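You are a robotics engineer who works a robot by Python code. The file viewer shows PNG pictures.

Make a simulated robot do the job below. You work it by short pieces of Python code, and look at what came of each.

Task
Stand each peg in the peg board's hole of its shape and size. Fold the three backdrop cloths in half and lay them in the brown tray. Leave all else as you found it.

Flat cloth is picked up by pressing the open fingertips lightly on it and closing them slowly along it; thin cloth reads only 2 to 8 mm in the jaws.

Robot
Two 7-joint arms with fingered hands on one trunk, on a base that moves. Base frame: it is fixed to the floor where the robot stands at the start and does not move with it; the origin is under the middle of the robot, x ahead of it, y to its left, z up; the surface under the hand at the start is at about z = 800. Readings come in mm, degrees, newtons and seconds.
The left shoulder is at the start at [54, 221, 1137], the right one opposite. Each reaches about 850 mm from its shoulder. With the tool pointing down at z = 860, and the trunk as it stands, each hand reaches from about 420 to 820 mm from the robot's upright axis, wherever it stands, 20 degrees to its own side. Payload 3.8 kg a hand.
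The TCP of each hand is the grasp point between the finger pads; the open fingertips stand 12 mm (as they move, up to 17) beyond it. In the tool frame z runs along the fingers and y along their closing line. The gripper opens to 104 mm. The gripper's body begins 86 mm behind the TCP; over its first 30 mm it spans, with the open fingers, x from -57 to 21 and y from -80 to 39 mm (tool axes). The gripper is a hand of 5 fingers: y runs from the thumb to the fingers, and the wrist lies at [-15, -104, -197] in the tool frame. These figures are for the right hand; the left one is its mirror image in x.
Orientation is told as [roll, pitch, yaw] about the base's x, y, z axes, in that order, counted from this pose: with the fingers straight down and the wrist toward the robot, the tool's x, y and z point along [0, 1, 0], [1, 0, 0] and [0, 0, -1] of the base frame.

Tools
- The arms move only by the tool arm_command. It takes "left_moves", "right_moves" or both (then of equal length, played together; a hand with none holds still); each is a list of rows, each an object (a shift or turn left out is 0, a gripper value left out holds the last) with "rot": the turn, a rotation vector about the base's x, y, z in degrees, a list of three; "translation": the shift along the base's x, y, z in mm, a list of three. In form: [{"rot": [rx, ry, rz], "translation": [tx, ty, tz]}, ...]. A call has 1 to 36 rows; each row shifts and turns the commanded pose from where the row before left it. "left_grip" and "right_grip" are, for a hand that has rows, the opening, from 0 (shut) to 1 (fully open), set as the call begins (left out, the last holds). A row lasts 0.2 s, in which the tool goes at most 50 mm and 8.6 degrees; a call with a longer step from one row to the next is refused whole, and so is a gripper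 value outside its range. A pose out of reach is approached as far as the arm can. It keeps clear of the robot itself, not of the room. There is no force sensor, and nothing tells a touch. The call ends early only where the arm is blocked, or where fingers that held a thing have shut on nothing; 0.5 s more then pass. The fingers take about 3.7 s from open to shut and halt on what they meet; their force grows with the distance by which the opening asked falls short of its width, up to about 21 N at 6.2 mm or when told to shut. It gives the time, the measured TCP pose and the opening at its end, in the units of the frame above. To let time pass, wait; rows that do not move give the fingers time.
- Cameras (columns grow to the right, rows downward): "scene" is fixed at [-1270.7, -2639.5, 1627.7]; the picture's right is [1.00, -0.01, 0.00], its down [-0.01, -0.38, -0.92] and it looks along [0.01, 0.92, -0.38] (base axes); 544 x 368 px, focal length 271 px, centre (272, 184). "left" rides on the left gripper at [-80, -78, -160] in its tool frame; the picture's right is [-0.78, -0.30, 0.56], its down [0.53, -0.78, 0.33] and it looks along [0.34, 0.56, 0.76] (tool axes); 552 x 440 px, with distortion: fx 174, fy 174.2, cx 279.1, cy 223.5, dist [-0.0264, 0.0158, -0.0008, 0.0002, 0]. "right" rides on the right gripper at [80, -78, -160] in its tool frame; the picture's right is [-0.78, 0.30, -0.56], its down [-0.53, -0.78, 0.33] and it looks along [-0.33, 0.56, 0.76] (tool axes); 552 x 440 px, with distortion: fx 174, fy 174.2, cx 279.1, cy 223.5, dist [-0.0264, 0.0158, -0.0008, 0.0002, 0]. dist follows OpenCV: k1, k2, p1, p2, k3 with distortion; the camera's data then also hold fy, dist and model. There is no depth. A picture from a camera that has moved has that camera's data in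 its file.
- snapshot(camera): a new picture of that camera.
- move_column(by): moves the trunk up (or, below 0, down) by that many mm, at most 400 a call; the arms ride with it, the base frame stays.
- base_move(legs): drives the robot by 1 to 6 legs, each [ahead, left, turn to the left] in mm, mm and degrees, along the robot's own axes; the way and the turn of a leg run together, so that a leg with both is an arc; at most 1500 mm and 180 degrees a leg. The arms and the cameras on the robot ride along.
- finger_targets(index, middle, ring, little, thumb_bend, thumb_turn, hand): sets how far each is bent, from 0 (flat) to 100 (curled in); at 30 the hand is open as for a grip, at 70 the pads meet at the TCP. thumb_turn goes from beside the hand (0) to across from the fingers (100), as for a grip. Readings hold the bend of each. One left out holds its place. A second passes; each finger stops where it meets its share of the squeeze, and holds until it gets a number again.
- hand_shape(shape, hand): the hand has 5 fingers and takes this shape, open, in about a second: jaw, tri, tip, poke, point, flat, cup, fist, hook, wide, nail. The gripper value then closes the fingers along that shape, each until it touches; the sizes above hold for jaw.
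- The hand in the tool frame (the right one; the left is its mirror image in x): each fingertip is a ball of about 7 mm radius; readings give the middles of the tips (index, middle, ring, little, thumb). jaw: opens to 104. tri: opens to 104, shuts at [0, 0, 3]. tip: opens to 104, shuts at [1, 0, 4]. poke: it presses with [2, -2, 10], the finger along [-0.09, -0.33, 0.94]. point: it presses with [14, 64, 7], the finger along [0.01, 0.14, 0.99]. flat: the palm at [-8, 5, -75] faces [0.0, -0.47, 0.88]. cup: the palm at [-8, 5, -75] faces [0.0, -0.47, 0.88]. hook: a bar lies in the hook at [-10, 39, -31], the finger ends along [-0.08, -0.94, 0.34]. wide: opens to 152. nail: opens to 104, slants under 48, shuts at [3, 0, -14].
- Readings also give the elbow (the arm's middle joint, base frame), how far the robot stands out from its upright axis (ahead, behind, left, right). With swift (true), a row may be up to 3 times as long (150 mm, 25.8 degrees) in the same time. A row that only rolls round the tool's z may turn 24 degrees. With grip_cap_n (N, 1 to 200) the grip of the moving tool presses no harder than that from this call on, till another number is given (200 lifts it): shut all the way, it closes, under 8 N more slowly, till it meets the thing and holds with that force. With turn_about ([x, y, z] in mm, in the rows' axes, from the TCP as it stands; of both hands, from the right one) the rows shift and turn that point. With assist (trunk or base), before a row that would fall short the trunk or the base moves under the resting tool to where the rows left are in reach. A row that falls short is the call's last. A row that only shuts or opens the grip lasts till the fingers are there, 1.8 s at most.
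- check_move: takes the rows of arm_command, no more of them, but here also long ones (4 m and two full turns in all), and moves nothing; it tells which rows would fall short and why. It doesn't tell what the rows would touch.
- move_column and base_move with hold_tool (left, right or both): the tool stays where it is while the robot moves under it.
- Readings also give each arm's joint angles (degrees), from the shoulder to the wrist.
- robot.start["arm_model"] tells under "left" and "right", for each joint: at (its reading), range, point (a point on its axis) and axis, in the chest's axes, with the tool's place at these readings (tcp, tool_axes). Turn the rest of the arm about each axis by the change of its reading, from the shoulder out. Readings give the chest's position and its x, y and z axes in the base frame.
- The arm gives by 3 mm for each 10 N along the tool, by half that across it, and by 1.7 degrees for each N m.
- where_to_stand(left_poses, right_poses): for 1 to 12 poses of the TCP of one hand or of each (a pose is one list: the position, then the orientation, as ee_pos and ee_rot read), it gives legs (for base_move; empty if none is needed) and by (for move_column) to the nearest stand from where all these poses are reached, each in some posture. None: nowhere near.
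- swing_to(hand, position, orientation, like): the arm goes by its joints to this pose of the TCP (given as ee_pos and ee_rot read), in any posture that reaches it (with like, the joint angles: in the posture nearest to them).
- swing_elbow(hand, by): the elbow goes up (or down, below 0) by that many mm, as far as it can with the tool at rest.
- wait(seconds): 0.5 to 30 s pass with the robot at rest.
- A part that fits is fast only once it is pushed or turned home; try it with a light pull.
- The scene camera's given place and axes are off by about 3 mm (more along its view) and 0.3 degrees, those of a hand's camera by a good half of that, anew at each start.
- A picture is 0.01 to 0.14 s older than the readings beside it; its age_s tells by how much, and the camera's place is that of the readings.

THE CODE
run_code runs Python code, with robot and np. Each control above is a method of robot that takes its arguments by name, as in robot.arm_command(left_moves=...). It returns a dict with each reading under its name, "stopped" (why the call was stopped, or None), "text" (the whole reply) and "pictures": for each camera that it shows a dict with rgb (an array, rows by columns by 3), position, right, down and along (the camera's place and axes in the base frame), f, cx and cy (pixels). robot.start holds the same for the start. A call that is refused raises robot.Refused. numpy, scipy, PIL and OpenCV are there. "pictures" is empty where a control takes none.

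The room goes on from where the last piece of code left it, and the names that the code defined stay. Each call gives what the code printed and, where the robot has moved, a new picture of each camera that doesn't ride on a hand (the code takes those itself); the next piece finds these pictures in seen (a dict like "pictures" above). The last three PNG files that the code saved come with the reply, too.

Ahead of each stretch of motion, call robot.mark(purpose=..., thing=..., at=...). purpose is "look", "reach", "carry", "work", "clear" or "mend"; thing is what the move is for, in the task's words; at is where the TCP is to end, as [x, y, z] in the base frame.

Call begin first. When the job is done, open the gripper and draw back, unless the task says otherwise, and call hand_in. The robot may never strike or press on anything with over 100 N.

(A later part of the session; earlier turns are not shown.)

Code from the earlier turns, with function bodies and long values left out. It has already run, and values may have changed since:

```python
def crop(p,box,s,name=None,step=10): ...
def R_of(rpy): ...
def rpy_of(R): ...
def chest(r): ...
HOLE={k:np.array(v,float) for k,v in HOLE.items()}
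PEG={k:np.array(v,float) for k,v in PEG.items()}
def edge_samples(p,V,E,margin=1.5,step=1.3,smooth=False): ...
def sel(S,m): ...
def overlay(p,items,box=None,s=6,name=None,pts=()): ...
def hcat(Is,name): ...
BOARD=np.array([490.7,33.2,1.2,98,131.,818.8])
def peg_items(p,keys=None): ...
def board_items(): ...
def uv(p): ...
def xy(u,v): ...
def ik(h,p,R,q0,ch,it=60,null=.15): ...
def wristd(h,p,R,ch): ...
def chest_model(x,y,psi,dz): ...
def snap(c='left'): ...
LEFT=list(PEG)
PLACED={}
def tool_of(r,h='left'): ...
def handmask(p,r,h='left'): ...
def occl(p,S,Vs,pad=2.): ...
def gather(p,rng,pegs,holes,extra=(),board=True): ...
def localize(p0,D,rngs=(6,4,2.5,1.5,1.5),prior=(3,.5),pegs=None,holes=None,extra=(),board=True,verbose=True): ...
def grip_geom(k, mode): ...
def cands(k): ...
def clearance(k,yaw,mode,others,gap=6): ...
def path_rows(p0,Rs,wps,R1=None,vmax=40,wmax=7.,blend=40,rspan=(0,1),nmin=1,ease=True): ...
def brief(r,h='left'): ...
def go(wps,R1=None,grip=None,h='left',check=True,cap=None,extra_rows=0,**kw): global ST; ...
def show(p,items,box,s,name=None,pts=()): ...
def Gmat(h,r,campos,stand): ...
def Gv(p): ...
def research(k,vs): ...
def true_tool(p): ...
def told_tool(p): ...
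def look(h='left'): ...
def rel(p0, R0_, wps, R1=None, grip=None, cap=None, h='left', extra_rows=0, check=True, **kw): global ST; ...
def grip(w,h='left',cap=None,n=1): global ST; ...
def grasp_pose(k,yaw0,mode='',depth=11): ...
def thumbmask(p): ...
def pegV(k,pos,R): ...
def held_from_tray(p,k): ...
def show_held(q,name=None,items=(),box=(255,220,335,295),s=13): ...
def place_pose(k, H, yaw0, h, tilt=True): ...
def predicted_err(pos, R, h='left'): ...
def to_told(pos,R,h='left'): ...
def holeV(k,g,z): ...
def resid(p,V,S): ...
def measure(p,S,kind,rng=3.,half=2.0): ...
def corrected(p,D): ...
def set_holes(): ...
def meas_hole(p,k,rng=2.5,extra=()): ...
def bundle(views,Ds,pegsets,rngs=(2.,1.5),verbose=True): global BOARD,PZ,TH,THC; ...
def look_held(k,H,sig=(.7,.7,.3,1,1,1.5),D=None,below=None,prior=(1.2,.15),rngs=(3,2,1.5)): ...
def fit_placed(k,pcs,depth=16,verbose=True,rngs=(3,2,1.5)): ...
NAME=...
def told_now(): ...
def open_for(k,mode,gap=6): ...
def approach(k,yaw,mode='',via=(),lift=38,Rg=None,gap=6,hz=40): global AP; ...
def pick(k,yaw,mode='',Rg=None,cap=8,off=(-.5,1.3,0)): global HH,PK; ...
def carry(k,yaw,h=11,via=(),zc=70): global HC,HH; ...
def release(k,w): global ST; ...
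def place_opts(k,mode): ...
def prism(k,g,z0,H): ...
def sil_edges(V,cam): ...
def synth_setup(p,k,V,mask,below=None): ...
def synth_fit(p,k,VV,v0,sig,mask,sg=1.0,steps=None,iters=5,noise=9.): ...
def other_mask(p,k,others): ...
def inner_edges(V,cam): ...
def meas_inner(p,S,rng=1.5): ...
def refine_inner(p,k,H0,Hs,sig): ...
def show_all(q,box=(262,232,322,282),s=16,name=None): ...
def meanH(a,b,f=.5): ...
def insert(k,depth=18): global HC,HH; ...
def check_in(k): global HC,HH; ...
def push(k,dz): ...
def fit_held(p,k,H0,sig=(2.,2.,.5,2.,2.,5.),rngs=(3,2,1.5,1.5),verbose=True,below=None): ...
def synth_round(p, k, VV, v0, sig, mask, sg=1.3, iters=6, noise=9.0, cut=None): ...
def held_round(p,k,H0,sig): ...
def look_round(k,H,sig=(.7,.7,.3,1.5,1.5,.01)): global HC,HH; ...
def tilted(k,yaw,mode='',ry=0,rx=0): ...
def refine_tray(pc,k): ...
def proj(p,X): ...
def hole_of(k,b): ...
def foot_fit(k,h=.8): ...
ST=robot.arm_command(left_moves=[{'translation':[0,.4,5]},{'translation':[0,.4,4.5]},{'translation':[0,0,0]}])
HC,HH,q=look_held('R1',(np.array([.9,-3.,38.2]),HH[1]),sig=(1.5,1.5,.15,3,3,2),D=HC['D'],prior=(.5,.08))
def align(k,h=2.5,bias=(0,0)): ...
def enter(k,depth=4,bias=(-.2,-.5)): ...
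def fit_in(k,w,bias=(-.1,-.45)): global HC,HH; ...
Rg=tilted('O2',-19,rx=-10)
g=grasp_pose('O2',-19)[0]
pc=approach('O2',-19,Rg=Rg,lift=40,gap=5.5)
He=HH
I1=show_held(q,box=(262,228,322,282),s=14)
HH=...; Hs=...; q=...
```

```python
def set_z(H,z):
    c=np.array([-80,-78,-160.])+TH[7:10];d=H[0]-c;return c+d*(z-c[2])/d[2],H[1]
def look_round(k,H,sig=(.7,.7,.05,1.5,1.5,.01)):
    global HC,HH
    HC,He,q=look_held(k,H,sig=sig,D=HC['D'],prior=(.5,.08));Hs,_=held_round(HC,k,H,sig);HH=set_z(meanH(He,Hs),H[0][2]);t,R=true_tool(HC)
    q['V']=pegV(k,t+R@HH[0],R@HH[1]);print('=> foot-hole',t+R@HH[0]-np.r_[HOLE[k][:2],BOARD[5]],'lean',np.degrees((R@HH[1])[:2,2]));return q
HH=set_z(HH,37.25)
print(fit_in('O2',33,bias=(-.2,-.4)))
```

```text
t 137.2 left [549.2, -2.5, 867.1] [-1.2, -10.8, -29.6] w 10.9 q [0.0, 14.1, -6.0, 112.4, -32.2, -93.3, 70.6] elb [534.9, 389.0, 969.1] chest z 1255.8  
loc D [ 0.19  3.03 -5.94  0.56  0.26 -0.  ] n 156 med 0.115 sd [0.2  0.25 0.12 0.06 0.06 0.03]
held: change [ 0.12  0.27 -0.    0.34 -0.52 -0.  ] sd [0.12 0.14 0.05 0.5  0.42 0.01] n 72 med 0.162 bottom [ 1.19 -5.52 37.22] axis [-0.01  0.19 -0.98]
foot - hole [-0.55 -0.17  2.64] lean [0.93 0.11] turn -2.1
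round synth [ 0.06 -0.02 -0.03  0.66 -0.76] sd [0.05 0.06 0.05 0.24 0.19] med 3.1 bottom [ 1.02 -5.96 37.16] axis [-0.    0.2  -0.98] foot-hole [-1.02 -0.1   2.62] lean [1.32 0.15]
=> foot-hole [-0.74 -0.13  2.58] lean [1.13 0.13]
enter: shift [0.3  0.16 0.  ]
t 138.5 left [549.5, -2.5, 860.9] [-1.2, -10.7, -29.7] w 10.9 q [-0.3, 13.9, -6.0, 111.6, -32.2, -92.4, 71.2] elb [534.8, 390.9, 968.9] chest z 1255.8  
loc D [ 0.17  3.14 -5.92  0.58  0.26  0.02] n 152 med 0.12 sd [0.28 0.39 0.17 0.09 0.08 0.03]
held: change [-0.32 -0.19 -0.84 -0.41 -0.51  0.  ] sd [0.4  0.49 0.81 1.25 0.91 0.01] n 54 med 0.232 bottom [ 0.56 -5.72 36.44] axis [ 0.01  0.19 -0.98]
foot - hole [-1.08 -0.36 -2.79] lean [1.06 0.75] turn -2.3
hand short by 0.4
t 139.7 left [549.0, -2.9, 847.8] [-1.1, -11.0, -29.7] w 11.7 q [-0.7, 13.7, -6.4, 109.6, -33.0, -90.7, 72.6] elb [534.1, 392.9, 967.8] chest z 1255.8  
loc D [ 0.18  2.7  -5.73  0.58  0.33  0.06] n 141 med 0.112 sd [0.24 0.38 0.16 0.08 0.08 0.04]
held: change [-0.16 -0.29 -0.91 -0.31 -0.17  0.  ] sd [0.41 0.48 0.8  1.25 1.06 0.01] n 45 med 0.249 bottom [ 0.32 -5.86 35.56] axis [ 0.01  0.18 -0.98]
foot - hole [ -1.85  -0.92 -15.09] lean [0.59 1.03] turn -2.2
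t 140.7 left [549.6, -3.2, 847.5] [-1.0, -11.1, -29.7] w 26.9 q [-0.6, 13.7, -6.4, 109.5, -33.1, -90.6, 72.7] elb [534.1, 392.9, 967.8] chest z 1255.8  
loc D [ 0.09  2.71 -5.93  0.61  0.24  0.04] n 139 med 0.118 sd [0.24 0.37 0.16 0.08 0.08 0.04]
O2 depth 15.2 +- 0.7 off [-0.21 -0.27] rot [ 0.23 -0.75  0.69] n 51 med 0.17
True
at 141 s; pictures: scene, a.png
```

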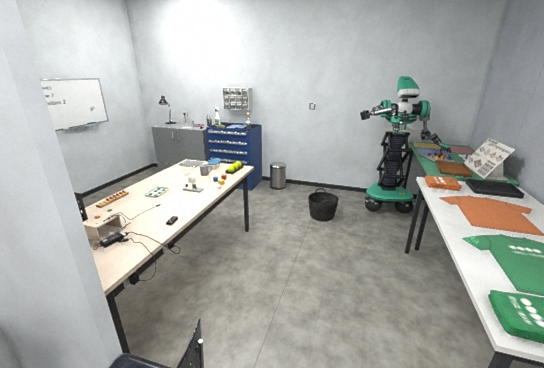

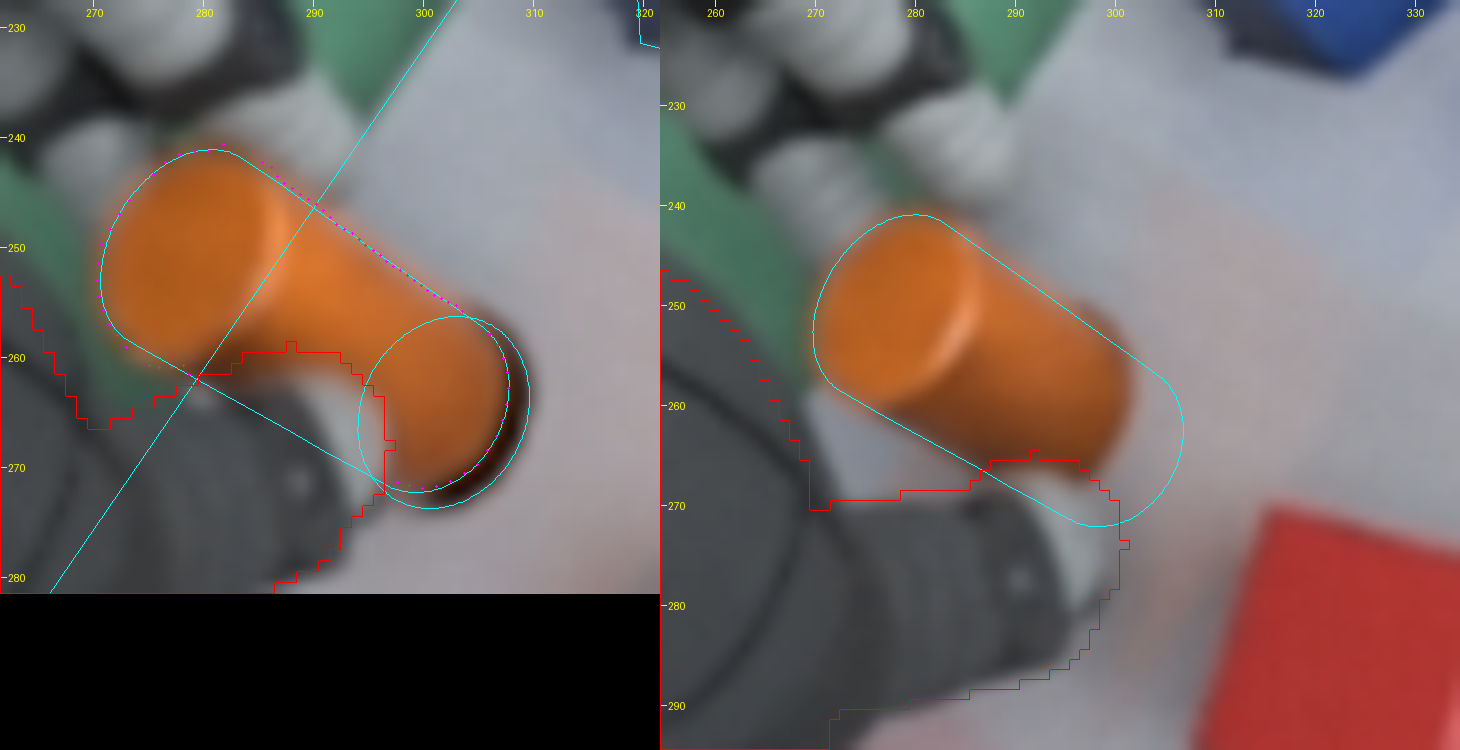

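```python
x,y,psi=ST['robot x, y, heading'];print(ST['trunk travel left (down, up)'])
for dz in (110,160,190,220):
    ch=chest_model(x,y,psi,dz);print('dz',dz)
    def mg(P2,yaw,zs):
        r=[ik('left',[*P2[:2],z],R_of((0,0,yaw)),ST['left_joint angles'],ch) for z in zs]
        return (yaw,'X' if max(a[1] for a in r)>1 else round(min(a[3] for a in r)),round(wristd('left',[*P2[:2],zs[0]],R_of((0,0,yaw)),ch)))
    print('  holes Y3',mg(HOLE['Y3'],-59,(915,845)),'B1',[mg(HOLE['B1'],a,(915,845)) for a in(-39,-99)],'O3',[mg(HOLE['O3'],a,(915,845)) for a in(-15,-30,-45)])
    print('  pegs Y3',mg(PEG['Y3'],-61,(843,)),'B1',mg(PEG['B1'],-65,(843,)),'O3',mg(PEG['O3'],-35,(843,)))
```

```text
[-326.0, 130.0]
dz 110
  holes Y3 (-59, 1, 256) B1 [(-39, 2, 260), (-99, 'X', 238)] O3 [(-15, 7, 283), (-30, 2, 262), (-45, 'X', 247)]
  pegs Y3 (-61, 41, 599) B1 (-65, 49, 463) O3 (-35, 52, 533)
dz 160
  holes Y3 (-59, 10, 299) B1 [(-39, 11, 303), (-99, 7, 283)] O3 [(-15, 15, 324), (-30, 11, 305), (-45, 8, 290)]
  pegs Y3 (-61, 'X', 629) B1 (-65, 49, 496) O3 (-35, 59, 564)
dz 190
  holes Y3 (-59, 16, 326) B1 [(-39, 17, 330), (-99, 12, 311)] O3 [(-15, 19, 350), (-30, 17, 332), (-45, 14, 318)]
  pegs Y3 (-61, 'X', 648) B1 (-65, 49, 518) O3 (-35, 50, 584)
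dz 220
  holes Y3 (-59, 22, 354) B1 [(-39, 23, 359), (-99, 19, 340)] O3 [(-15, 22, 378), (-30, 23, 360), (-45, 20, 347)]
  pegs Y3 (-61, 'X', 668) B1 (-65, 52, 542) O3 (-35, 36, 606)
at 141 s; pictures: none, as the robot has not moved
```

```python
print(clearance('Y3',-61,'B',LEFT))
pc=approach('Y3',-61,'B',lift=40,via=[np.r_[xy(690,205),888]])
if pc is not None:
    refine_tray(pc,'Y3');I0=show(pc,peg_items(pc,LEFT),(250,210,350,300),7)
    q=pick('Y3',-61,'B',off=(-.8,.3,0));I1=show_held(q,box=(255,222,322,285),s=11)
    hcat([I0,I1],'a.png')
```

```text
(58.4, 'O3')
t 143.5 left [865.6, -112.1, 886.9] [-0.3, -0.3, -61.3] w 44.1 q [27.9, 46.7, 11.8, 52.4, 32.2, -56.2, 3.3] elb [670.0, 276.9, 1089.0] chest z 1255.4  
loc D [ 1.24  2.94 -6.79  0.72  0.18 -0.23] n 200 med 0.212 sd [0.4  0.49 0.3  0.11 0.1  0.07]
peg change [-0.09  0.09  0.    1.16] (np.float64(0.17686819591837555), 74, np.float64(0.013608024528536895))
synth [ 868.14 -114.6    10.41   59.86] [-0.05  0.    0.12  0.24  1.36] [0.08 0.05 0.04 0.18 0.04]
t 144.8 left [865.8, -113.1, 844.6] [-0.1, -0.8, -59.8] w 44.1 q [29.4, 44.1, 10.4, 45.5, 30.2, -49.2, 3.1] elb [659.0, 269.2, 1083.2] chest z 1255.4  
t 146.3 left [865.9, -113.2, 844.7] [-0.1, -0.9, -59.8] w 27.3 q [29.5, 44.1, 10.4, 45.5, 30.2, -49.2, 3.2] elb [659.0, 269.2, 1083.2] chest z 1255.4  
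  tips [[-7.7, 20.6, 4.4], [8.6, 20.2, 4.1], [-0.2, -22.1, 3.0]] [60.0, 60.0, 99.0, 100.0, 59.0, 100.0]
held: edges [ 0.09  1.   -0.22  0.74  0.01 -0.44] synth [ 0.06  0.77 -0.4   1.1   0.4  -1.29] sd [0.12 0.14 0.25 0.2  0.16 0.17] med 2.2 bottom [ 0.72  4.64 37.66] axis [-0.    0.02 -1.  ]
  fits differ at the foot by 0.48
at 146 s; pictures: scene, a.png
```

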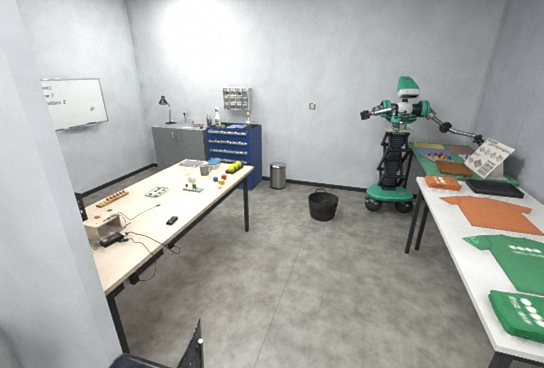

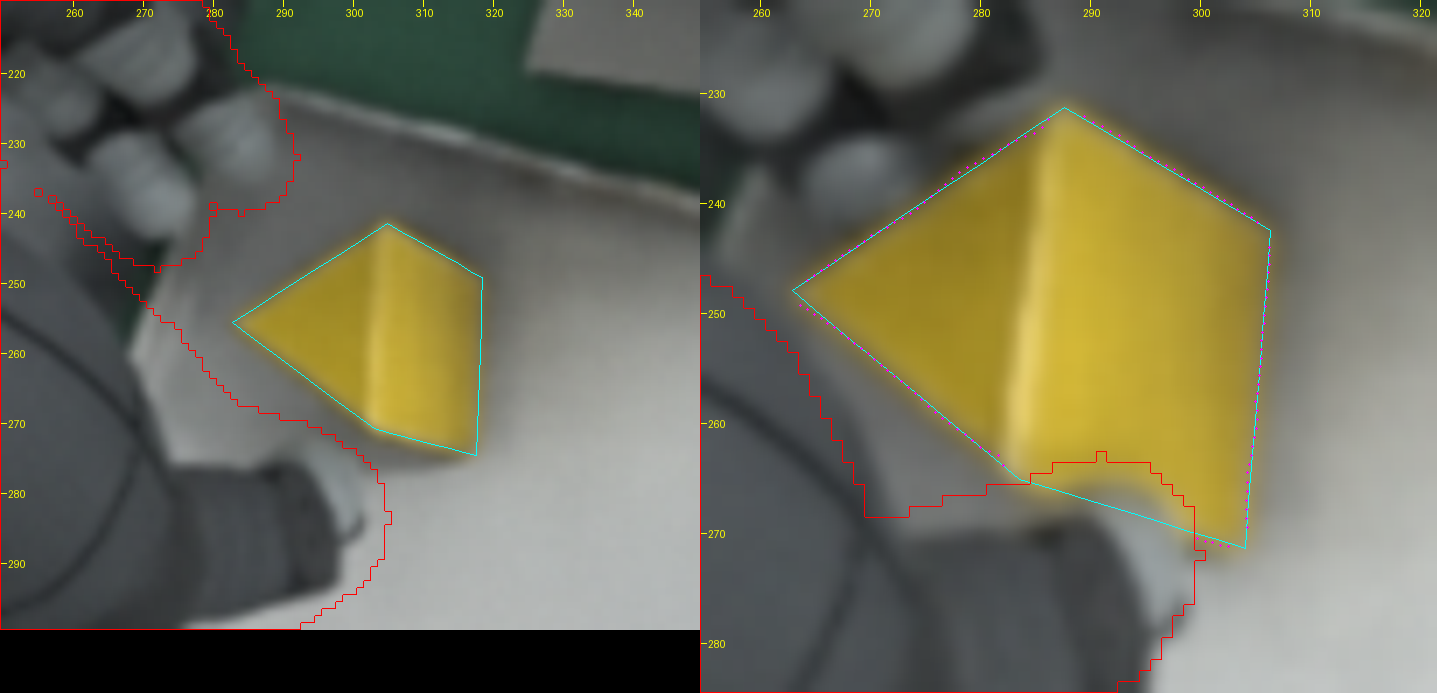

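```python
k='Y3';HH=set_z(HH,38.0);LEFT.remove(k)
robot.mark(purpose='carry',thing=NAME[k],at=[419,124,845])
t,R=told_now();rel(t,R,[t+[0,0,28],np.r_[715,-35,t[2]+28]],None,blend=14,vmax=36)
ST=robot.move_column(by=65);brief(ST)
g,Rg=place_pose(k,HH,-59,12);gt,Rt=to_told(g,Rg);t,R=told_now()
if rel(t,R,[np.r_[gt[:2],914],gt],Rt,blend=28,vmax=38,rspan=(0,.8)):
    HC,HH,q=look_held(k,HH,sig=(1,1,.1,2,2,2.5))
    hcat([show_held(q,box=(255,222,322,285),s=12,items=board_items()),overlay(HC,board_items(),(180,100,420,380),3)],'a.png')
```

```text
t 148.4 left [714.8, -33.5, 873.1] [-0.3, -0.9, -59.8] w 27.7 q [-4.8, 36.0, 19.4, 100.5, 19.2, -69.0, 30.2] elb [648.0, 391.9, 1021.1] chest z 1255.0  
t 149.8 left [714.5, -33.9, 936.1] [-0.4, -0.8, -59.9] w 27.7 q [-1.1, 28.5, 21.9, 97.7, 14.2, -70.2, 22.9] elb [617.0, 385.0, 1069.8] chest z 1322.2  
t 152.6 left [415.7, 125.8, 875.6] [-0.1, -1.8, -59.4] w 26.1 q [-24.2, 13.2, -19.1, 126.5, -30.8, -79.9, 62.2] elb [540.9, 510.9, 1049.0] chest z 1320.9  
loc D [ 0.03  5.09 -3.84  0.47  0.29 -0.07] n 41 med 0.144 sd [0.52 0.8  0.83 0.12 0.1  0.11]
held: edges [-0.69 -0.68 -0.    1.98 -0.94 -1.07] synth [-0.63 -0.51  0.02  1.67  0.05 -2.85] sd [0.06 0.07 0.1  0.17 0.13 0.15] med 2.1 bottom [ 0.08  3.65 37.99] axis [-0.    0.05 -1.  ]
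  fits differ at the foot by 0.6
foot - hole [-3.01  1.52 12.31] lean [ 1.33 -1.14] turn 1.9
at 153 s; pictures: scene, a.png
```

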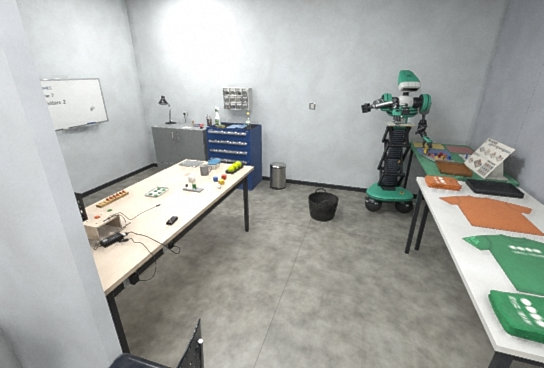

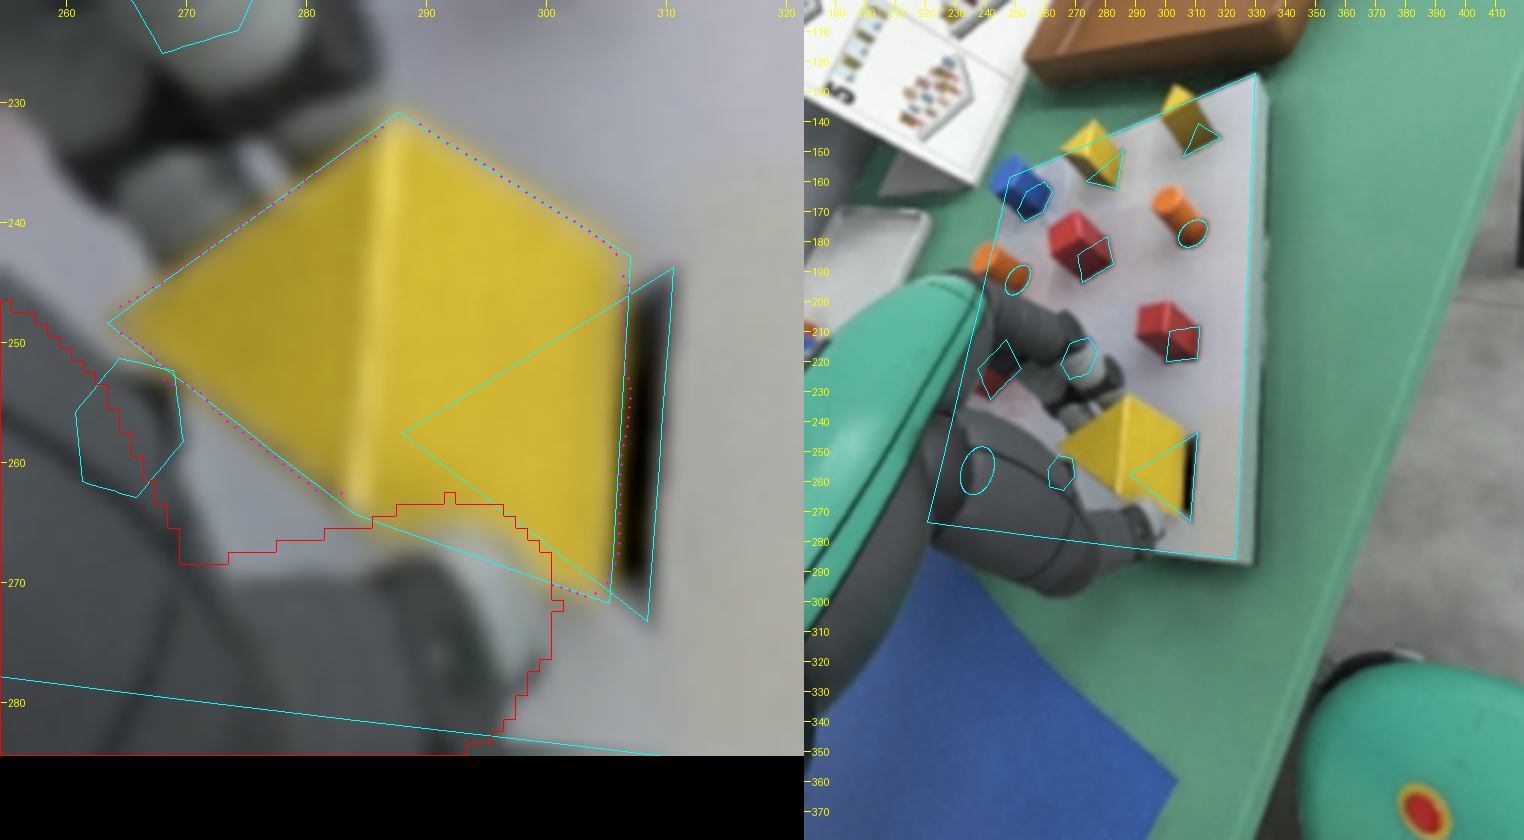

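```python
_gather0=gather
def gather(p,rng,pegs,holes,extra=(),board=True):
    M=_gather0(p,rng,pegs,holes,extra,board)
    if not board:return M
    for k,V in PLACED.items():
        if np.any(proj(p,V)<-5000) or np.linalg.norm(V.mean(0)-p['position'])>480:continue
        S=edge_samples(p,V,sil_edges(V,p['position']),smooth=k[0]=='O',margin=1.7)
        if S is None:continue
        S=sel(S,S['X'][:,2]>BOARD[5]+4);S=occl(p,S,[W for o,W in PLACED.items() if o!=k]+list(extra))
        if len(S['u'])>3:
            S=measure(p,S,k[0],rng)
            if len(S['u'])>3:M.append((V,S,.55))
    return M
def relook(k,H,sig):
    global HC,HH
    HC,HH,q=look_held(k,H,sig=sig,D=HC['D'],prior=(1,.15));return q
q=relook('Y3',HH,(1,1,.05,2,2,2));print('pred',Gv(HC['raw'])@TH)
Hn,qn=refine_inner(HC,'Y3',HH,HH,(1,1,.05,2,2,3))
hcat([show_held(q,box=(255,222,322,285),s=12,items=board_items()),show_all(qn,box=(255,222,322,285),s=12)],'a.png')
```

```text
loc D [-0.16  4.45 -3.89  0.51  0.24  0.04] n 187 med 0.107 sd [0.46 0.57 0.67 0.09 0.1  0.08]
held: edges [-0.04 -0.11 -0.    0.36 -0.53  0.69] synth [ 0.02  0.07  0.   -0.11  0.54 -0.96] sd [0.05 0.06 0.05 0.16 0.13 0.15] med 2.2 bottom [ 0.05  3.61 37.98] axis [ 0.    0.05 -1.  ]
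  fits differ at the foot by 0.67
foot - hole [-3.03  1.29 12.34] lean [ 1.4  -1.27] turn 2.1
pred [ 1.55  4.29 -3.36  0.45  0.35 -0.07]
inner fit [ 0.29  0.23  0.01  1.39 -1.45 -0.05] sd [0.07 0.09 0.05 0.33 0.2  0.37] med 0.44 bottom [-0.65  2.94 37.92] axis [ 0.03  0.08 -1.  ]
at 153 s; pictures: a.png
```

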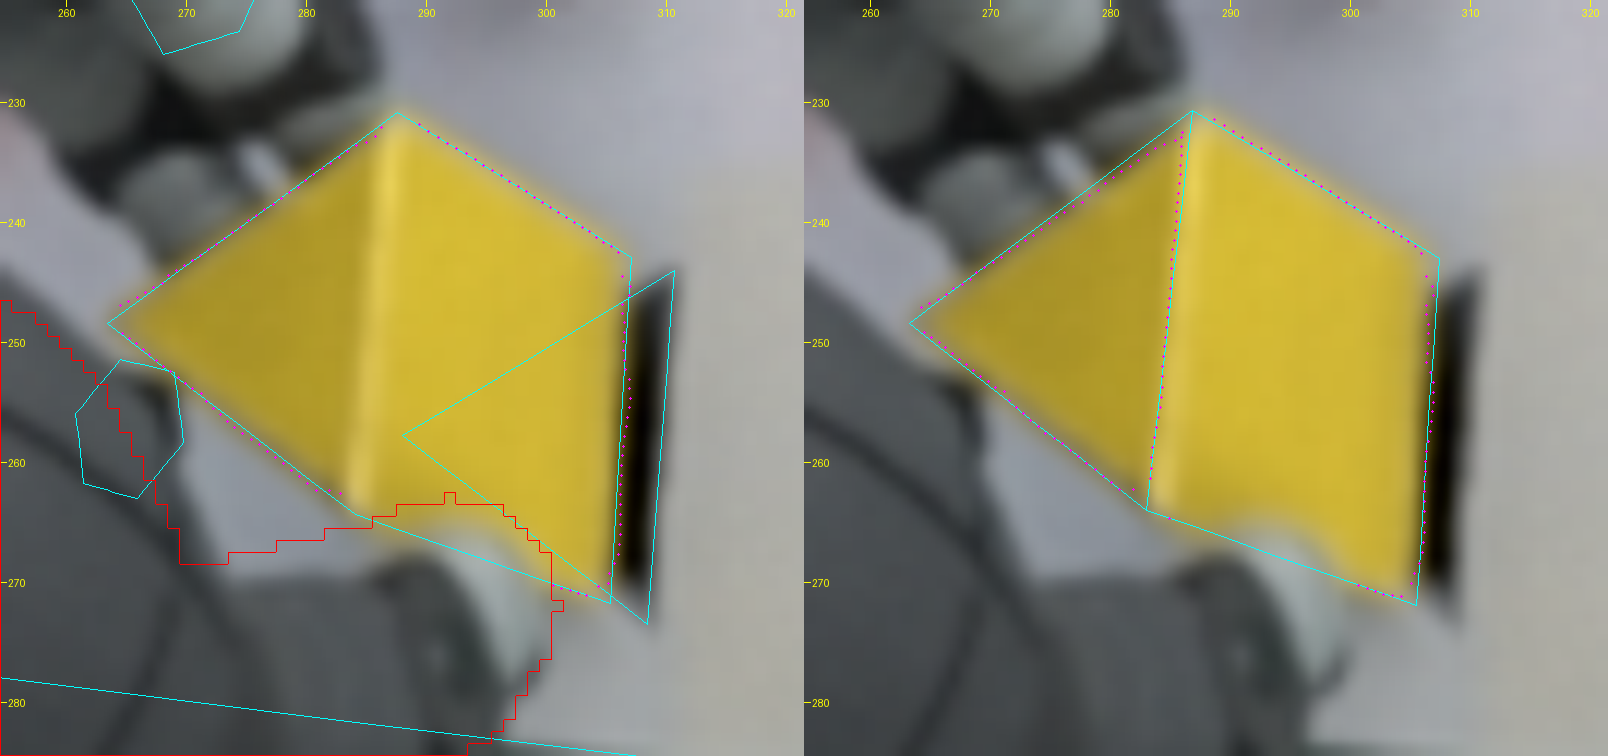

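```python
def fit_in(k,w,bias=(-.1,-.45)):
    global HC,HH
    align(k,2.8,bias)
    if k[0]=='O':q=look_round(k,HH)
    else:HC,HH,q=look_held(k,HH,sig=(.7,.7,.05,1,1,1.5),D=HC['D'],prior=(.5,.08))
    Is=[show_held(q,box=(258,225,322,282),s=11,items=board_items())]
    q=enter(k,4,bias)
    if q['short']<2.0:
        q=push(k,14)
        if q['depth']>14:Is.append(release(k,w))
        else:Is.append(show_held(q,s=10,items=board_items()))
    else:Is.append(show_held(q,box=(258,225,322,282),s=14,items=board_items()))
    hcat(Is,'a.png');return k in PLACED
print(fit_in('Y3',44,bias=(-.45,-.3)))
```

```text
t 153.5 left [418.0, 126.0, 866.3] [0.4, -3.4, -61.3] w 26.9 q [-25.2, 14.5, -19.6, 125.3, -31.9, -76.7, 63.0] elb [548.1, 514.0, 1051.9] chest z 1320.9  
loc D [ 0.11  4.34 -3.8   0.54  0.21  0.07] n 169 med 0.118 sd [0.35 0.37 0.38 0.06 0.06 0.06]
held: edges [ 0.33  0.04 -0.    0.31 -0.17  1.21] synth [ 0.26  0.07  0.    0.99  0.57 -0.19] sd [0.05 0.06 0.05 0.18 0.14 0.15] med 2.6 bottom [ 0.29  2.98 37.95] axis [-0.    0.07 -1.  ]
  fits differ at the foot by 0.38
foot - hole [0.37 0.98 3.25] lean [ 0.34 -0.83] turn -0.4
enter: shift [-0.91 -0.93  0.  ]
t 155.0 left [416.5, 124.8, 859.4] [0.3, -3.3, -61.3] w 26.9 q [-24.9, 14.2, -19.7, 123.9, -32.1, -75.9, 63.5] elb [545.9, 513.0, 1051.1] chest z 1320.9  
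loc D [ 0.29  3.49 -3.78  0.62  0.19  0.05] n 176 med 0.099 sd [0.56 0.57 0.69 0.1  0.1  0.09]
held: change [ 0.32 -0.69 -0.14 -0.9   0.99 -0.13] sd [0.34 0.45 0.66 1.   0.66 0.44] n 85 med 0.078 bottom [ 0.95  2.88 37.84] axis [-0.01  0.05 -1.  ]
foot - hole [-0.36  0.09 -3.44] lean [-0.89 -0.65] turn -0.2
hand short by 0.5
t 156.3 left [416.4, 124.9, 846.3] [0.3, -3.3, -61.3] w 26.1 q [-24.8, 14.0, -19.8, 121.5, -32.6, -73.9, 64.8] elb [544.9, 513.0, 1050.9] chest z 1321.2  
loc D [ 0.35  3.44 -3.95  0.65  0.17  0.06] n 203 med 0.095 sd [0.51 0.54 0.64 0.1  0.09 0.09]
held: change [ 0.22  0.01 -0.11 -0.26  1.61 -0.62] sd [0.34 0.48 0.68 1.11 0.74 0.43] n 78 med 0.078 bottom [ 1.93  3.   37.72] axis [-0.04  0.04 -1.  ]
foot - hole [  0.64   0.36 -16.62] lean [-2.42 -1.21] turn 0.5
t 157.4 left [416.5, 124.7, 846.2] [0.3, -3.3, -61.3] w 40.6 q [-24.9, 14.0, -19.8, 121.5, -32.7, -73.9, 64.8] elb [544.9, 513.0, 1050.9] chest z 1321.0  
loc D [ 0.53  3.01 -4.25  0.66  0.15  0.08] n 210 med 0.086 sd [0.47 0.37 0.54 0.09 0.09 0.08]
Y3 depth 15.9 +- 0.6 off [0.11 0.33] rot [0.78 0.11 0.51] n 82 med 0.2
True
at 157 s; pictures: scene, a.png
```

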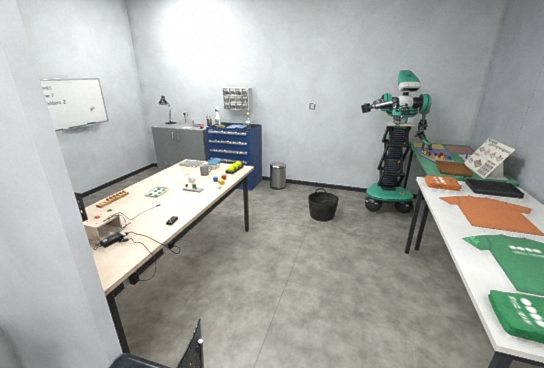

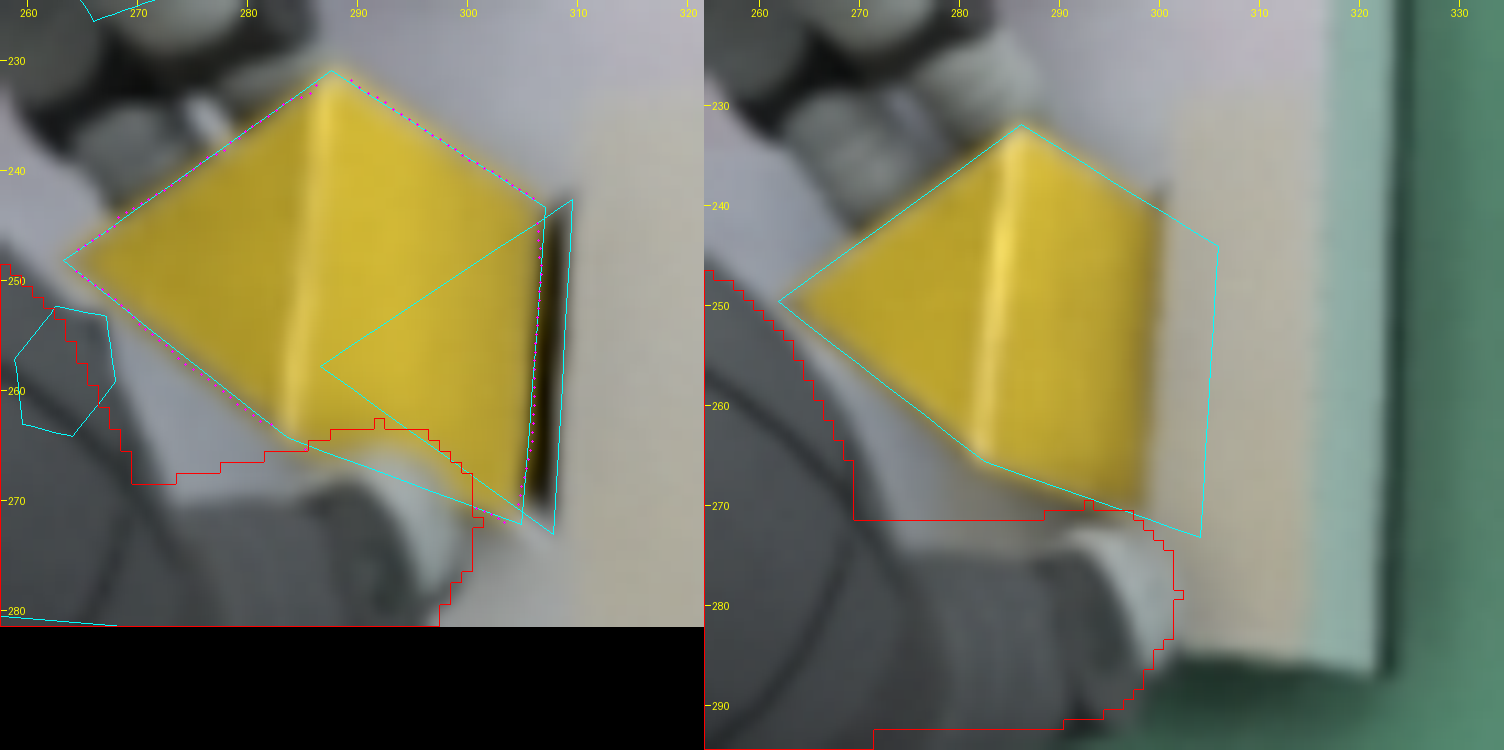

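```python
pc=approach('B1',-65,lift=40)
if pc is not None:
    print('pred',Gv(pc['raw'])@TH);refine_tray(pc,'B1');I0=show(pc,peg_items(pc,LEFT),(250,210,350,300),6)
    q=pick('B1',-65,off=(-.8,-.3,0));I1=show_held(q,box=(262,228,322,282),s=11)
    hcat([I0,I1],'a.png')
```

```text
t 160.4 left [798.7, 24.8, 885.3] [0.0, -1.0, -65.4] w 28.1 q [-25.3, 50.2, 21.6, 89.6, 38.7, -45.5, 25.8] elb [708.1, 445.9, 1149.2] chest z 1321.9  
loc D [ 1.66  4.15 -6.79  0.62  0.34 -0.05] n 44 med 0.166 sd [0.65 0.55 0.7  0.12 0.12 0.11]
peg change [-0.01  0.05  0.    5.07] (np.float64(0.2161881219396156), 41, np.float64(0.018977947396228028))
pred [ 2.05  4.81 -6.8   0.71  0.32  0.01]
synth [797.44  28.09   7.75  59.87] [-0.32 -0.44 -0.13 -7.7   1.31] [0.15 0.12 0.09 2.3  0.07]
t 161.7 left [796.9, 24.6, 845.8] [0.1, -0.4, -64.5] w 28.1 q [-20.3, 47.8, 16.0, 83.5, 35.8, -41.9, 25.7] elb [697.0, 436.2, 1134.0] chest z 1321.9  
t 163.4 left [796.9, 24.7, 845.7] [0.1, -0.4, -64.5] w 11.3 q [-20.4, 47.8, 16.0, 83.5, 35.8, -42.0, 25.7] elb [697.0, 436.2, 1134.0] chest z 1321.9  
  tips [[-9.2, 11.5, 4.1], [8.5, 10.8, 3.8], [-0.4, -14.0, 3.0]] [67.0, 68.0, 99.0, 100.0, 64.0, 100.0]
held: edges [-0.16 -1.1  -0.01  1.81 -0.79 -3.37] synth [-0.5  -0.95  0.03  0.46 -0.42  3.3 ] sd [0.2  0.21 0.29 0.46 0.36 1.91] med 1.5 bottom [ 0.2  -0.06 38.86] axis [ 0.01  0.   -1.  ]
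  fits differ at the foot by 0.79
at 163 s; pictures: scene, a.png
```

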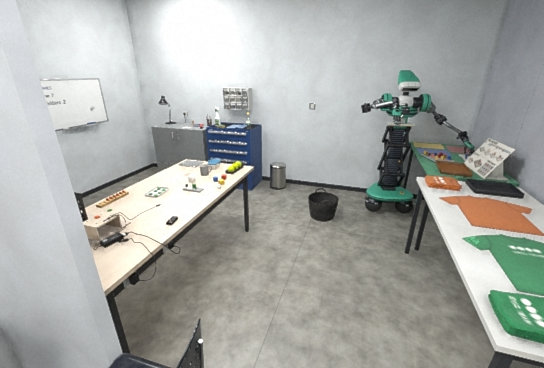

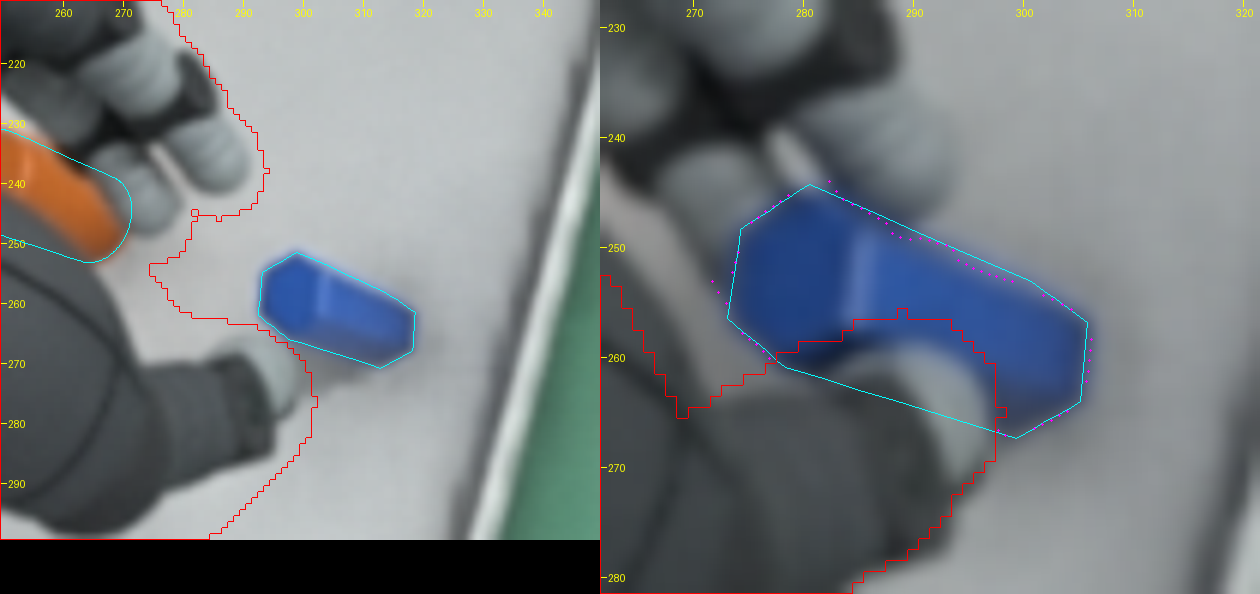

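```python
HH=set_z(HH,38.7)
q=carry('B1',-39,h=12)
if q is not None:
    HH=set_z(HH,38.7)
    hcat([show_held(q,box=(265,235,320,280),s=17,items=board_items()),crop(q,(265,235,320,280),17)],'a.png')
```

```text
to [482.6  125.12 873.51] [  0.68  -0.92 -38.86] elbow [ 516.64  511.89 1045.1 ] margin 19.46973966153601
t 166.7 left [481.6, 122.5, 875.7] [0.3, -1.5, -39.3] w 9.4 q [-20.4, 21.0, -16.1, 124.8, -25.3, -92.3, 79.8] elb [578.0, 482.8, 1053.9] chest z 1321.7  
loc D [ 0.23  3.67 -4.38  0.61  0.24 -0.04] n 393 med 0.144 sd [0.29 0.29 0.24 0.07 0.07 0.05]
held: edges [-0.36 -0.46  0.06  0.09 -1.3  -0.62] synth [-0.48 -0.73  0.02 -0.41 -0.2   3.11] sd [0.21 0.23 0.37 0.45 0.35 1.56] med 1.8 bottom [-0.34 -1.09 38.72] axis [ 0.01  0.01 -1.  ]
  fits differ at the foot by 0.44
foot - hole [-2.79 -1.03 11.63] lean [0.42 0.76] turn -1.6
at 167 s; pictures: scene, a.png
```

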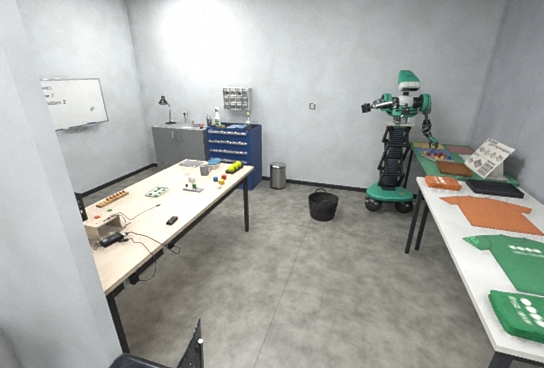

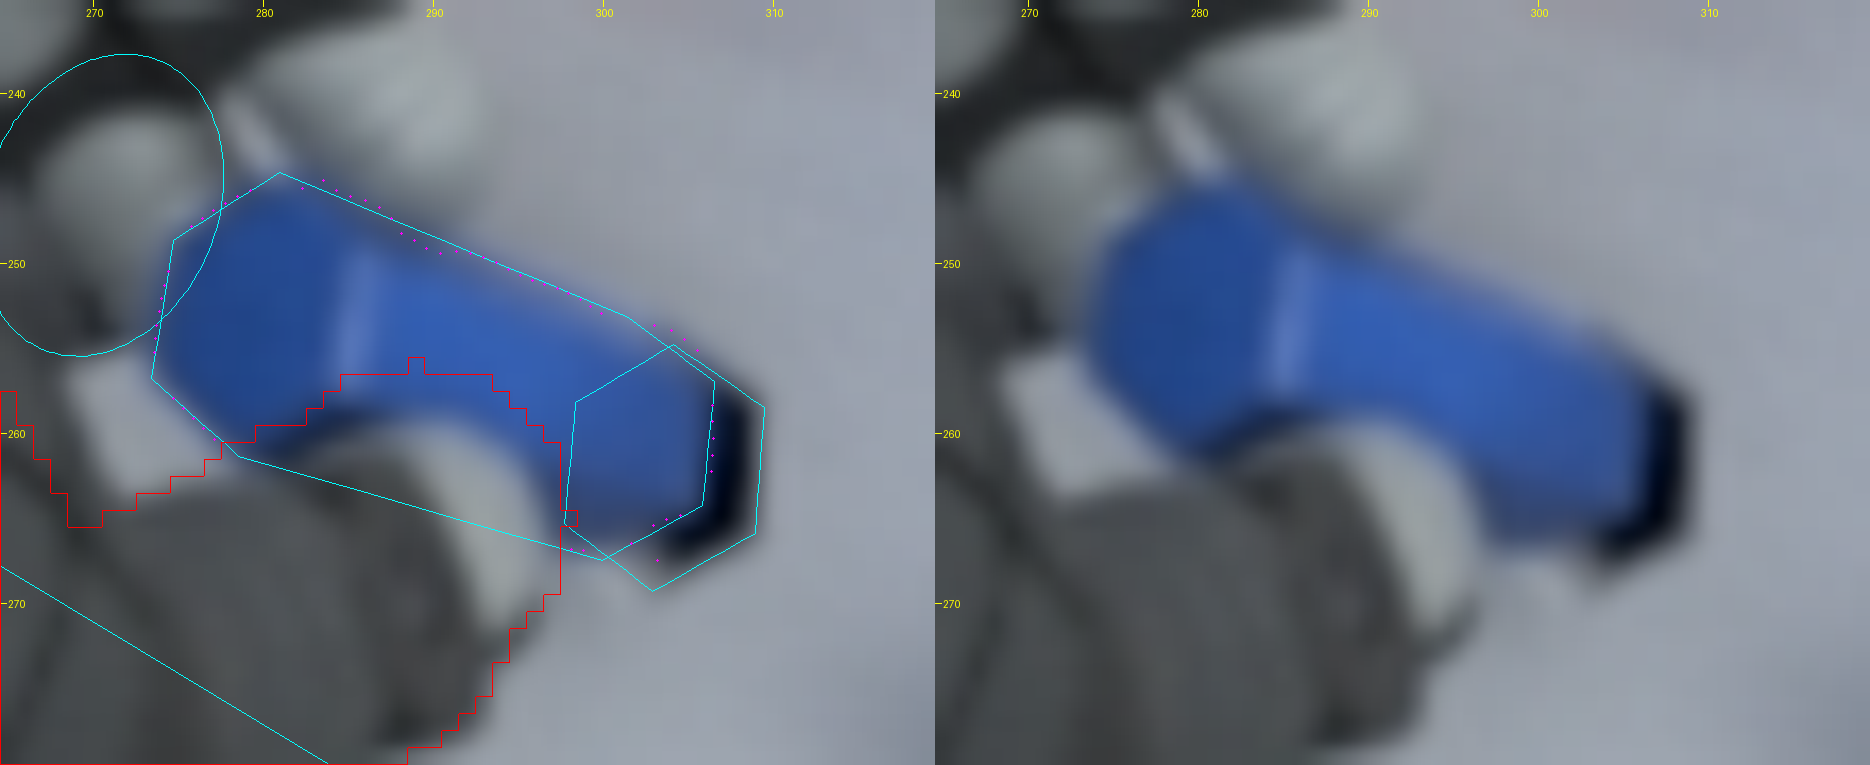

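```python
print(fit_in('B1',28,bias=(-.2,-.5)))
```

```text
t 167.7 left [484.1, 122.6, 866.7] [1.0, -1.6, -37.5] w 10.9 q [-19.5, 20.7, -16.6, 122.7, -25.8, -92.9, 81.3] elb [574.9, 479.9, 1052.0] chest z 1321.4  
loc D [ 0.01  3.73 -4.26  0.62  0.22 -0.06] n 422 med 0.146 sd [0.2  0.2  0.17 0.05 0.05 0.04]
held: edges [ 0.57  0.2  -0.    1.79  0.5  -1.04] synth [ 0.34  0.62 -0.    0.73  0.06  0.7 ] sd [0.13 0.14 0.05 0.42 0.35 1.2 ] med 1.4 bottom [-0.21 -0.82 38.69] axis [ 0.02  0.03 -1.  ]
  fits differ at the foot by 1.01
foot - hole [0.02 0.05 2.67] lean [ 0.74 -0.82] turn 0.5
enter: shift [-0.53  0.09  0.  ]
t 169.2 left [483.9, 122.9, 859.9] [1.0, -1.6, -37.6] w 10.9 q [-19.7, 20.6, -16.8, 121.6, -26.0, -91.9, 81.9] elb [574.9, 481.0, 1051.7] chest z 1321.5  
loc D [-0.25  3.86 -4.35  0.62  0.19 -0.06] n 433 med 0.141 sd [0.25 0.25 0.2  0.06 0.06 0.05]
held: change [ 0.21 -0.06  0.01  0.32  0.36 -0.25] sd [0.44 0.47 0.9  1.14 1.03 1.36] n 40 med 0.113 bottom [ 0.39 -1.53 38.69] axis [ 0.01  0.04 -1.  ]
foot - hole [-0.17  1.03 -4.17] lean [ 0.75 -1.29] turn 0.7
hand short by -0.2
t 170.3 left [483.8, 122.3, 847.1] [1.0, -1.6, -37.5] w 11.7 q [-19.6, 20.2, -17.1, 119.3, -26.5, -89.9, 83.0] elb [573.1, 481.0, 1052.0] chest z 1321.5  
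loc D [-0.29  3.7  -4.37  0.64  0.18 -0.04] n 452 med 0.141 sd [0.22 0.22 0.19 0.05 0.06 0.05]
held: change [ 0.27 -0.32 -0.51 -0.33 -0.49  0.15] sd [0.46 0.5  0.9  1.21 1.17 1.41] n 33 med 0.126 bottom [ 0.43 -1.69 38.19] axis [ 0.02  0.04 -1.  ]
foot - hole [ -0.22   0.59 -16.38] lean [ 0.71 -0.65] turn 0.6
t 171.3 left [483.6, 122.8, 846.9] [1.1, -1.5, -37.6] w 25.0 q [-19.7, 20.2, -17.1, 119.4, -26.5, -90.0, 82.9] elb [573.1, 481.0, 1052.0] chest z 1321.5  
loc D [-0.19  3.84 -4.37  0.63  0.18 -0.04] n 453 med 0.132 sd [0.22 0.22 0.19 0.05 0.06 0.05]
B1 depth 15.9 +- 1.1 off [-0.09  0.17] rot [ 0.04 -0.29 -0.81] n 29 med 0.16
True
at 171 s; pictures: scene, a.png
```

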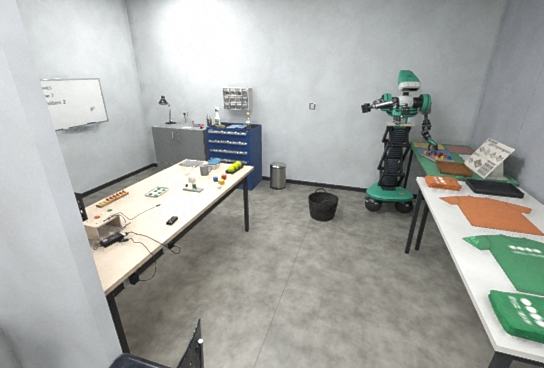

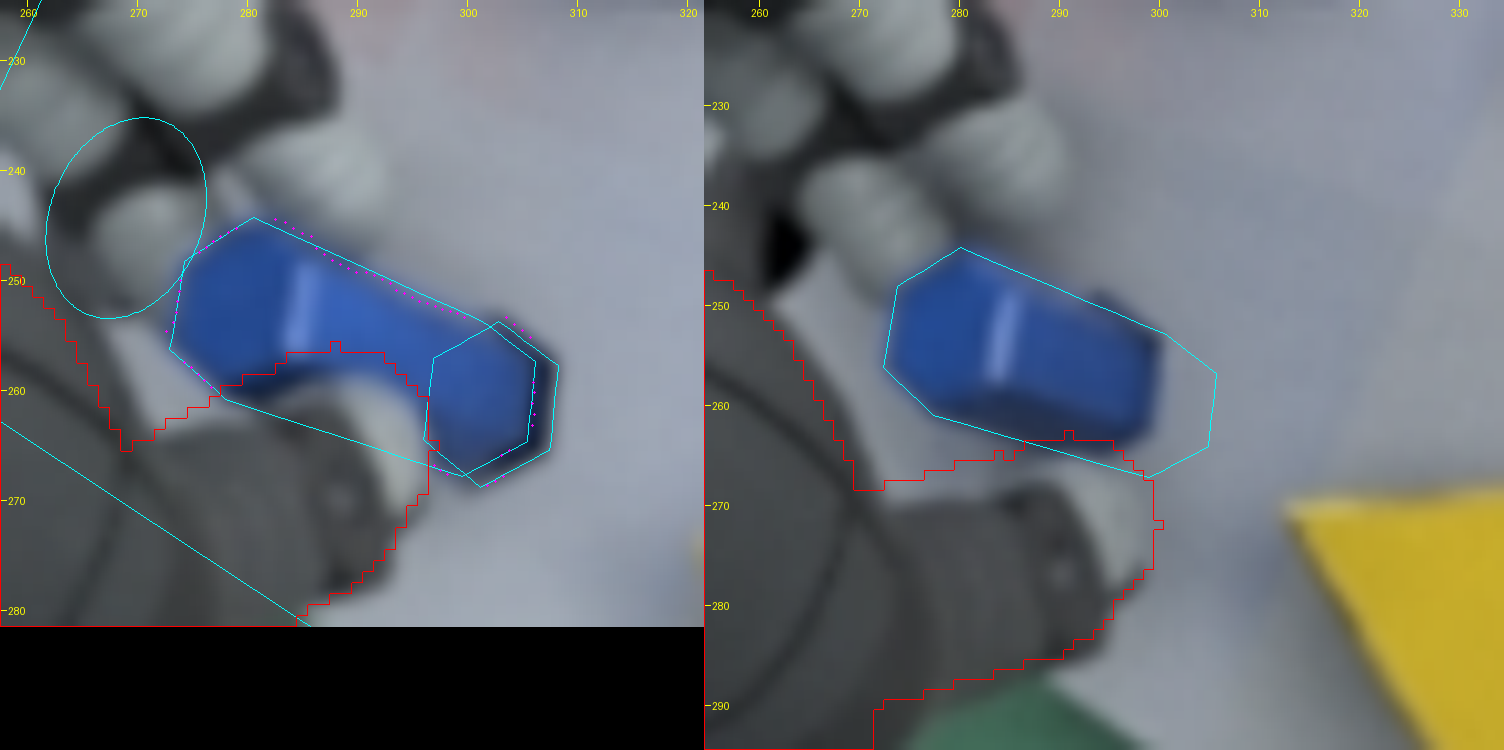

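```python
pc=approach('O3',-30,lift=40)
if pc is not None:
    print('pred',Gv(pc['raw'])@TH);I0=show(pc,peg_items(pc,LEFT),(250,210,350,300),6)
    q=pick('O3',-30,off=(-.8,0,0));zz=HH[0][2]
    Hs,_=held_round(PK,'O3',HH,(1,1,.05,2,2));HH=meanH(HH,Hs);I1=show_held(q,box=(262,228,322,282),s=10)
    if 15<ST['left_gripper_width']<28:
        q=carry('O3',-28,h=13)
        if q is not None:
            Hs,_=held_round(HC,'O3',set_z(HH,zz),(1,1,.05,2,2));HH=set_z(meanH(HH,Hs),zz)
            hcat([I0,I1,show_held(q,box=(262,228,322,282),s=11,items=board_items())],'a.png')
```

```text
t 174.6 left [888.8, -10.5, 885.8] [-0.1, -0.1, -29.9] w 37.4 q [3.8, 45.8, 15.0, 66.3, 15.6, -59.5, 49.2] elb [679.1, 355.9, 1125.0] chest z 1321.9  
loc D [ 0.7   4.52 -8.77  0.53  0.11 -0.12] n 53 med 0.237 sd [0.63 0.53 0.75 0.13 0.13 0.15]
peg change [-0.    0.02  0.    0.  ] (np.float64(0.2386574208064769), 53, np.float64(0.023920516104279626))
pred [ 0.49  5.05 -7.73  0.59  0.16 -0.09]
t 175.7 left [888.2, -11.6, 846.8] [-0.5, -0.4, -30.0] w 37.4 q [6.8, 43.3, 12.4, 58.9, 13.0, -53.0, 49.7] elb [668.0, 346.0, 1118.1] chest z 1321.9  
t 177.4 left [888.1, -11.4, 847.1] [-0.5, -0.5, -29.9] w 20.7 q [6.8, 43.3, 12.5, 59.0, 13.0, -53.0, 49.8] elb [668.0, 346.0, 1118.1] chest z 1321.9  
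  tips [[-9.1, 16.5, 3.8], [8.9, 16.8, 3.8], [-0.4, -20.0, 3.8]] [62.0, 63.0, 99.0, 100.0, 61.0, 100.0]
held: change [ 0.61 -0.81 -0.03  1.31 -0.76  0.  ] sd [0.18 0.21 0.29 0.48 0.45 0.01] n 59 med 0.098 bottom [ 0.79 -1.4  39.36] axis [ 0.01  0.03 -1.  ]
round synth [-0.45  0.01 -0.01 -0.16 -0.31] sd [0.06 0.05 0.05 0.18 0.19] med 1.8 bottom [ 0.19 -1.31 39.36] axis [ 0.02  0.02 -1.  ] foot-hole [ 340.11 -135.1   -21.42] lean [1.54 0.34]
to [547.34 126.09 875.19] [  0.75  -1.37 -28.  ] elbow [ 514.91  511.34 1044.57] margin 20.180263132018297
t 180.9 left [547.2, 123.9, 877.4] [0.5, -1.6, -27.8] w 19.1 q [-21.9, 24.6, -7.7, 124.0, -19.4, -95.1, 85.4] elb [598.7, 483.0, 1064.0] chest z 1321.9  
loc D [-1.24  4.44 -5.34  0.44 -0.07 -0.04] n 583 med 0.186 sd [0.21 0.19 0.11 0.05 0.05 0.02]
held: change [-0.43 -0.11 -0.17  2.4  -1.6  -0.  ] sd [0.22 0.24 0.37 0.54 0.54 0.01] n 63 med 0.186 bottom [-0.71 -2.62 39.12] axis [ 0.04  0.07 -1.  ]
foot - hole [-2.84 -0.65 12.54] lean [2.67 0.21] turn 0.8
round synth [-0.18 -0.13 -0.05 -0.41  0.73] sd [0.06 0.05 0.05 0.2  0.19] med 2.5 bottom [-0.44 -2.46 39.34] axis [ 0.03  0.06 -1.  ] foot-hole [-2.57 -0.48 12.33] lean [ 1.96 -0.24]
at 181 s; pictures: scene, a.png
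```

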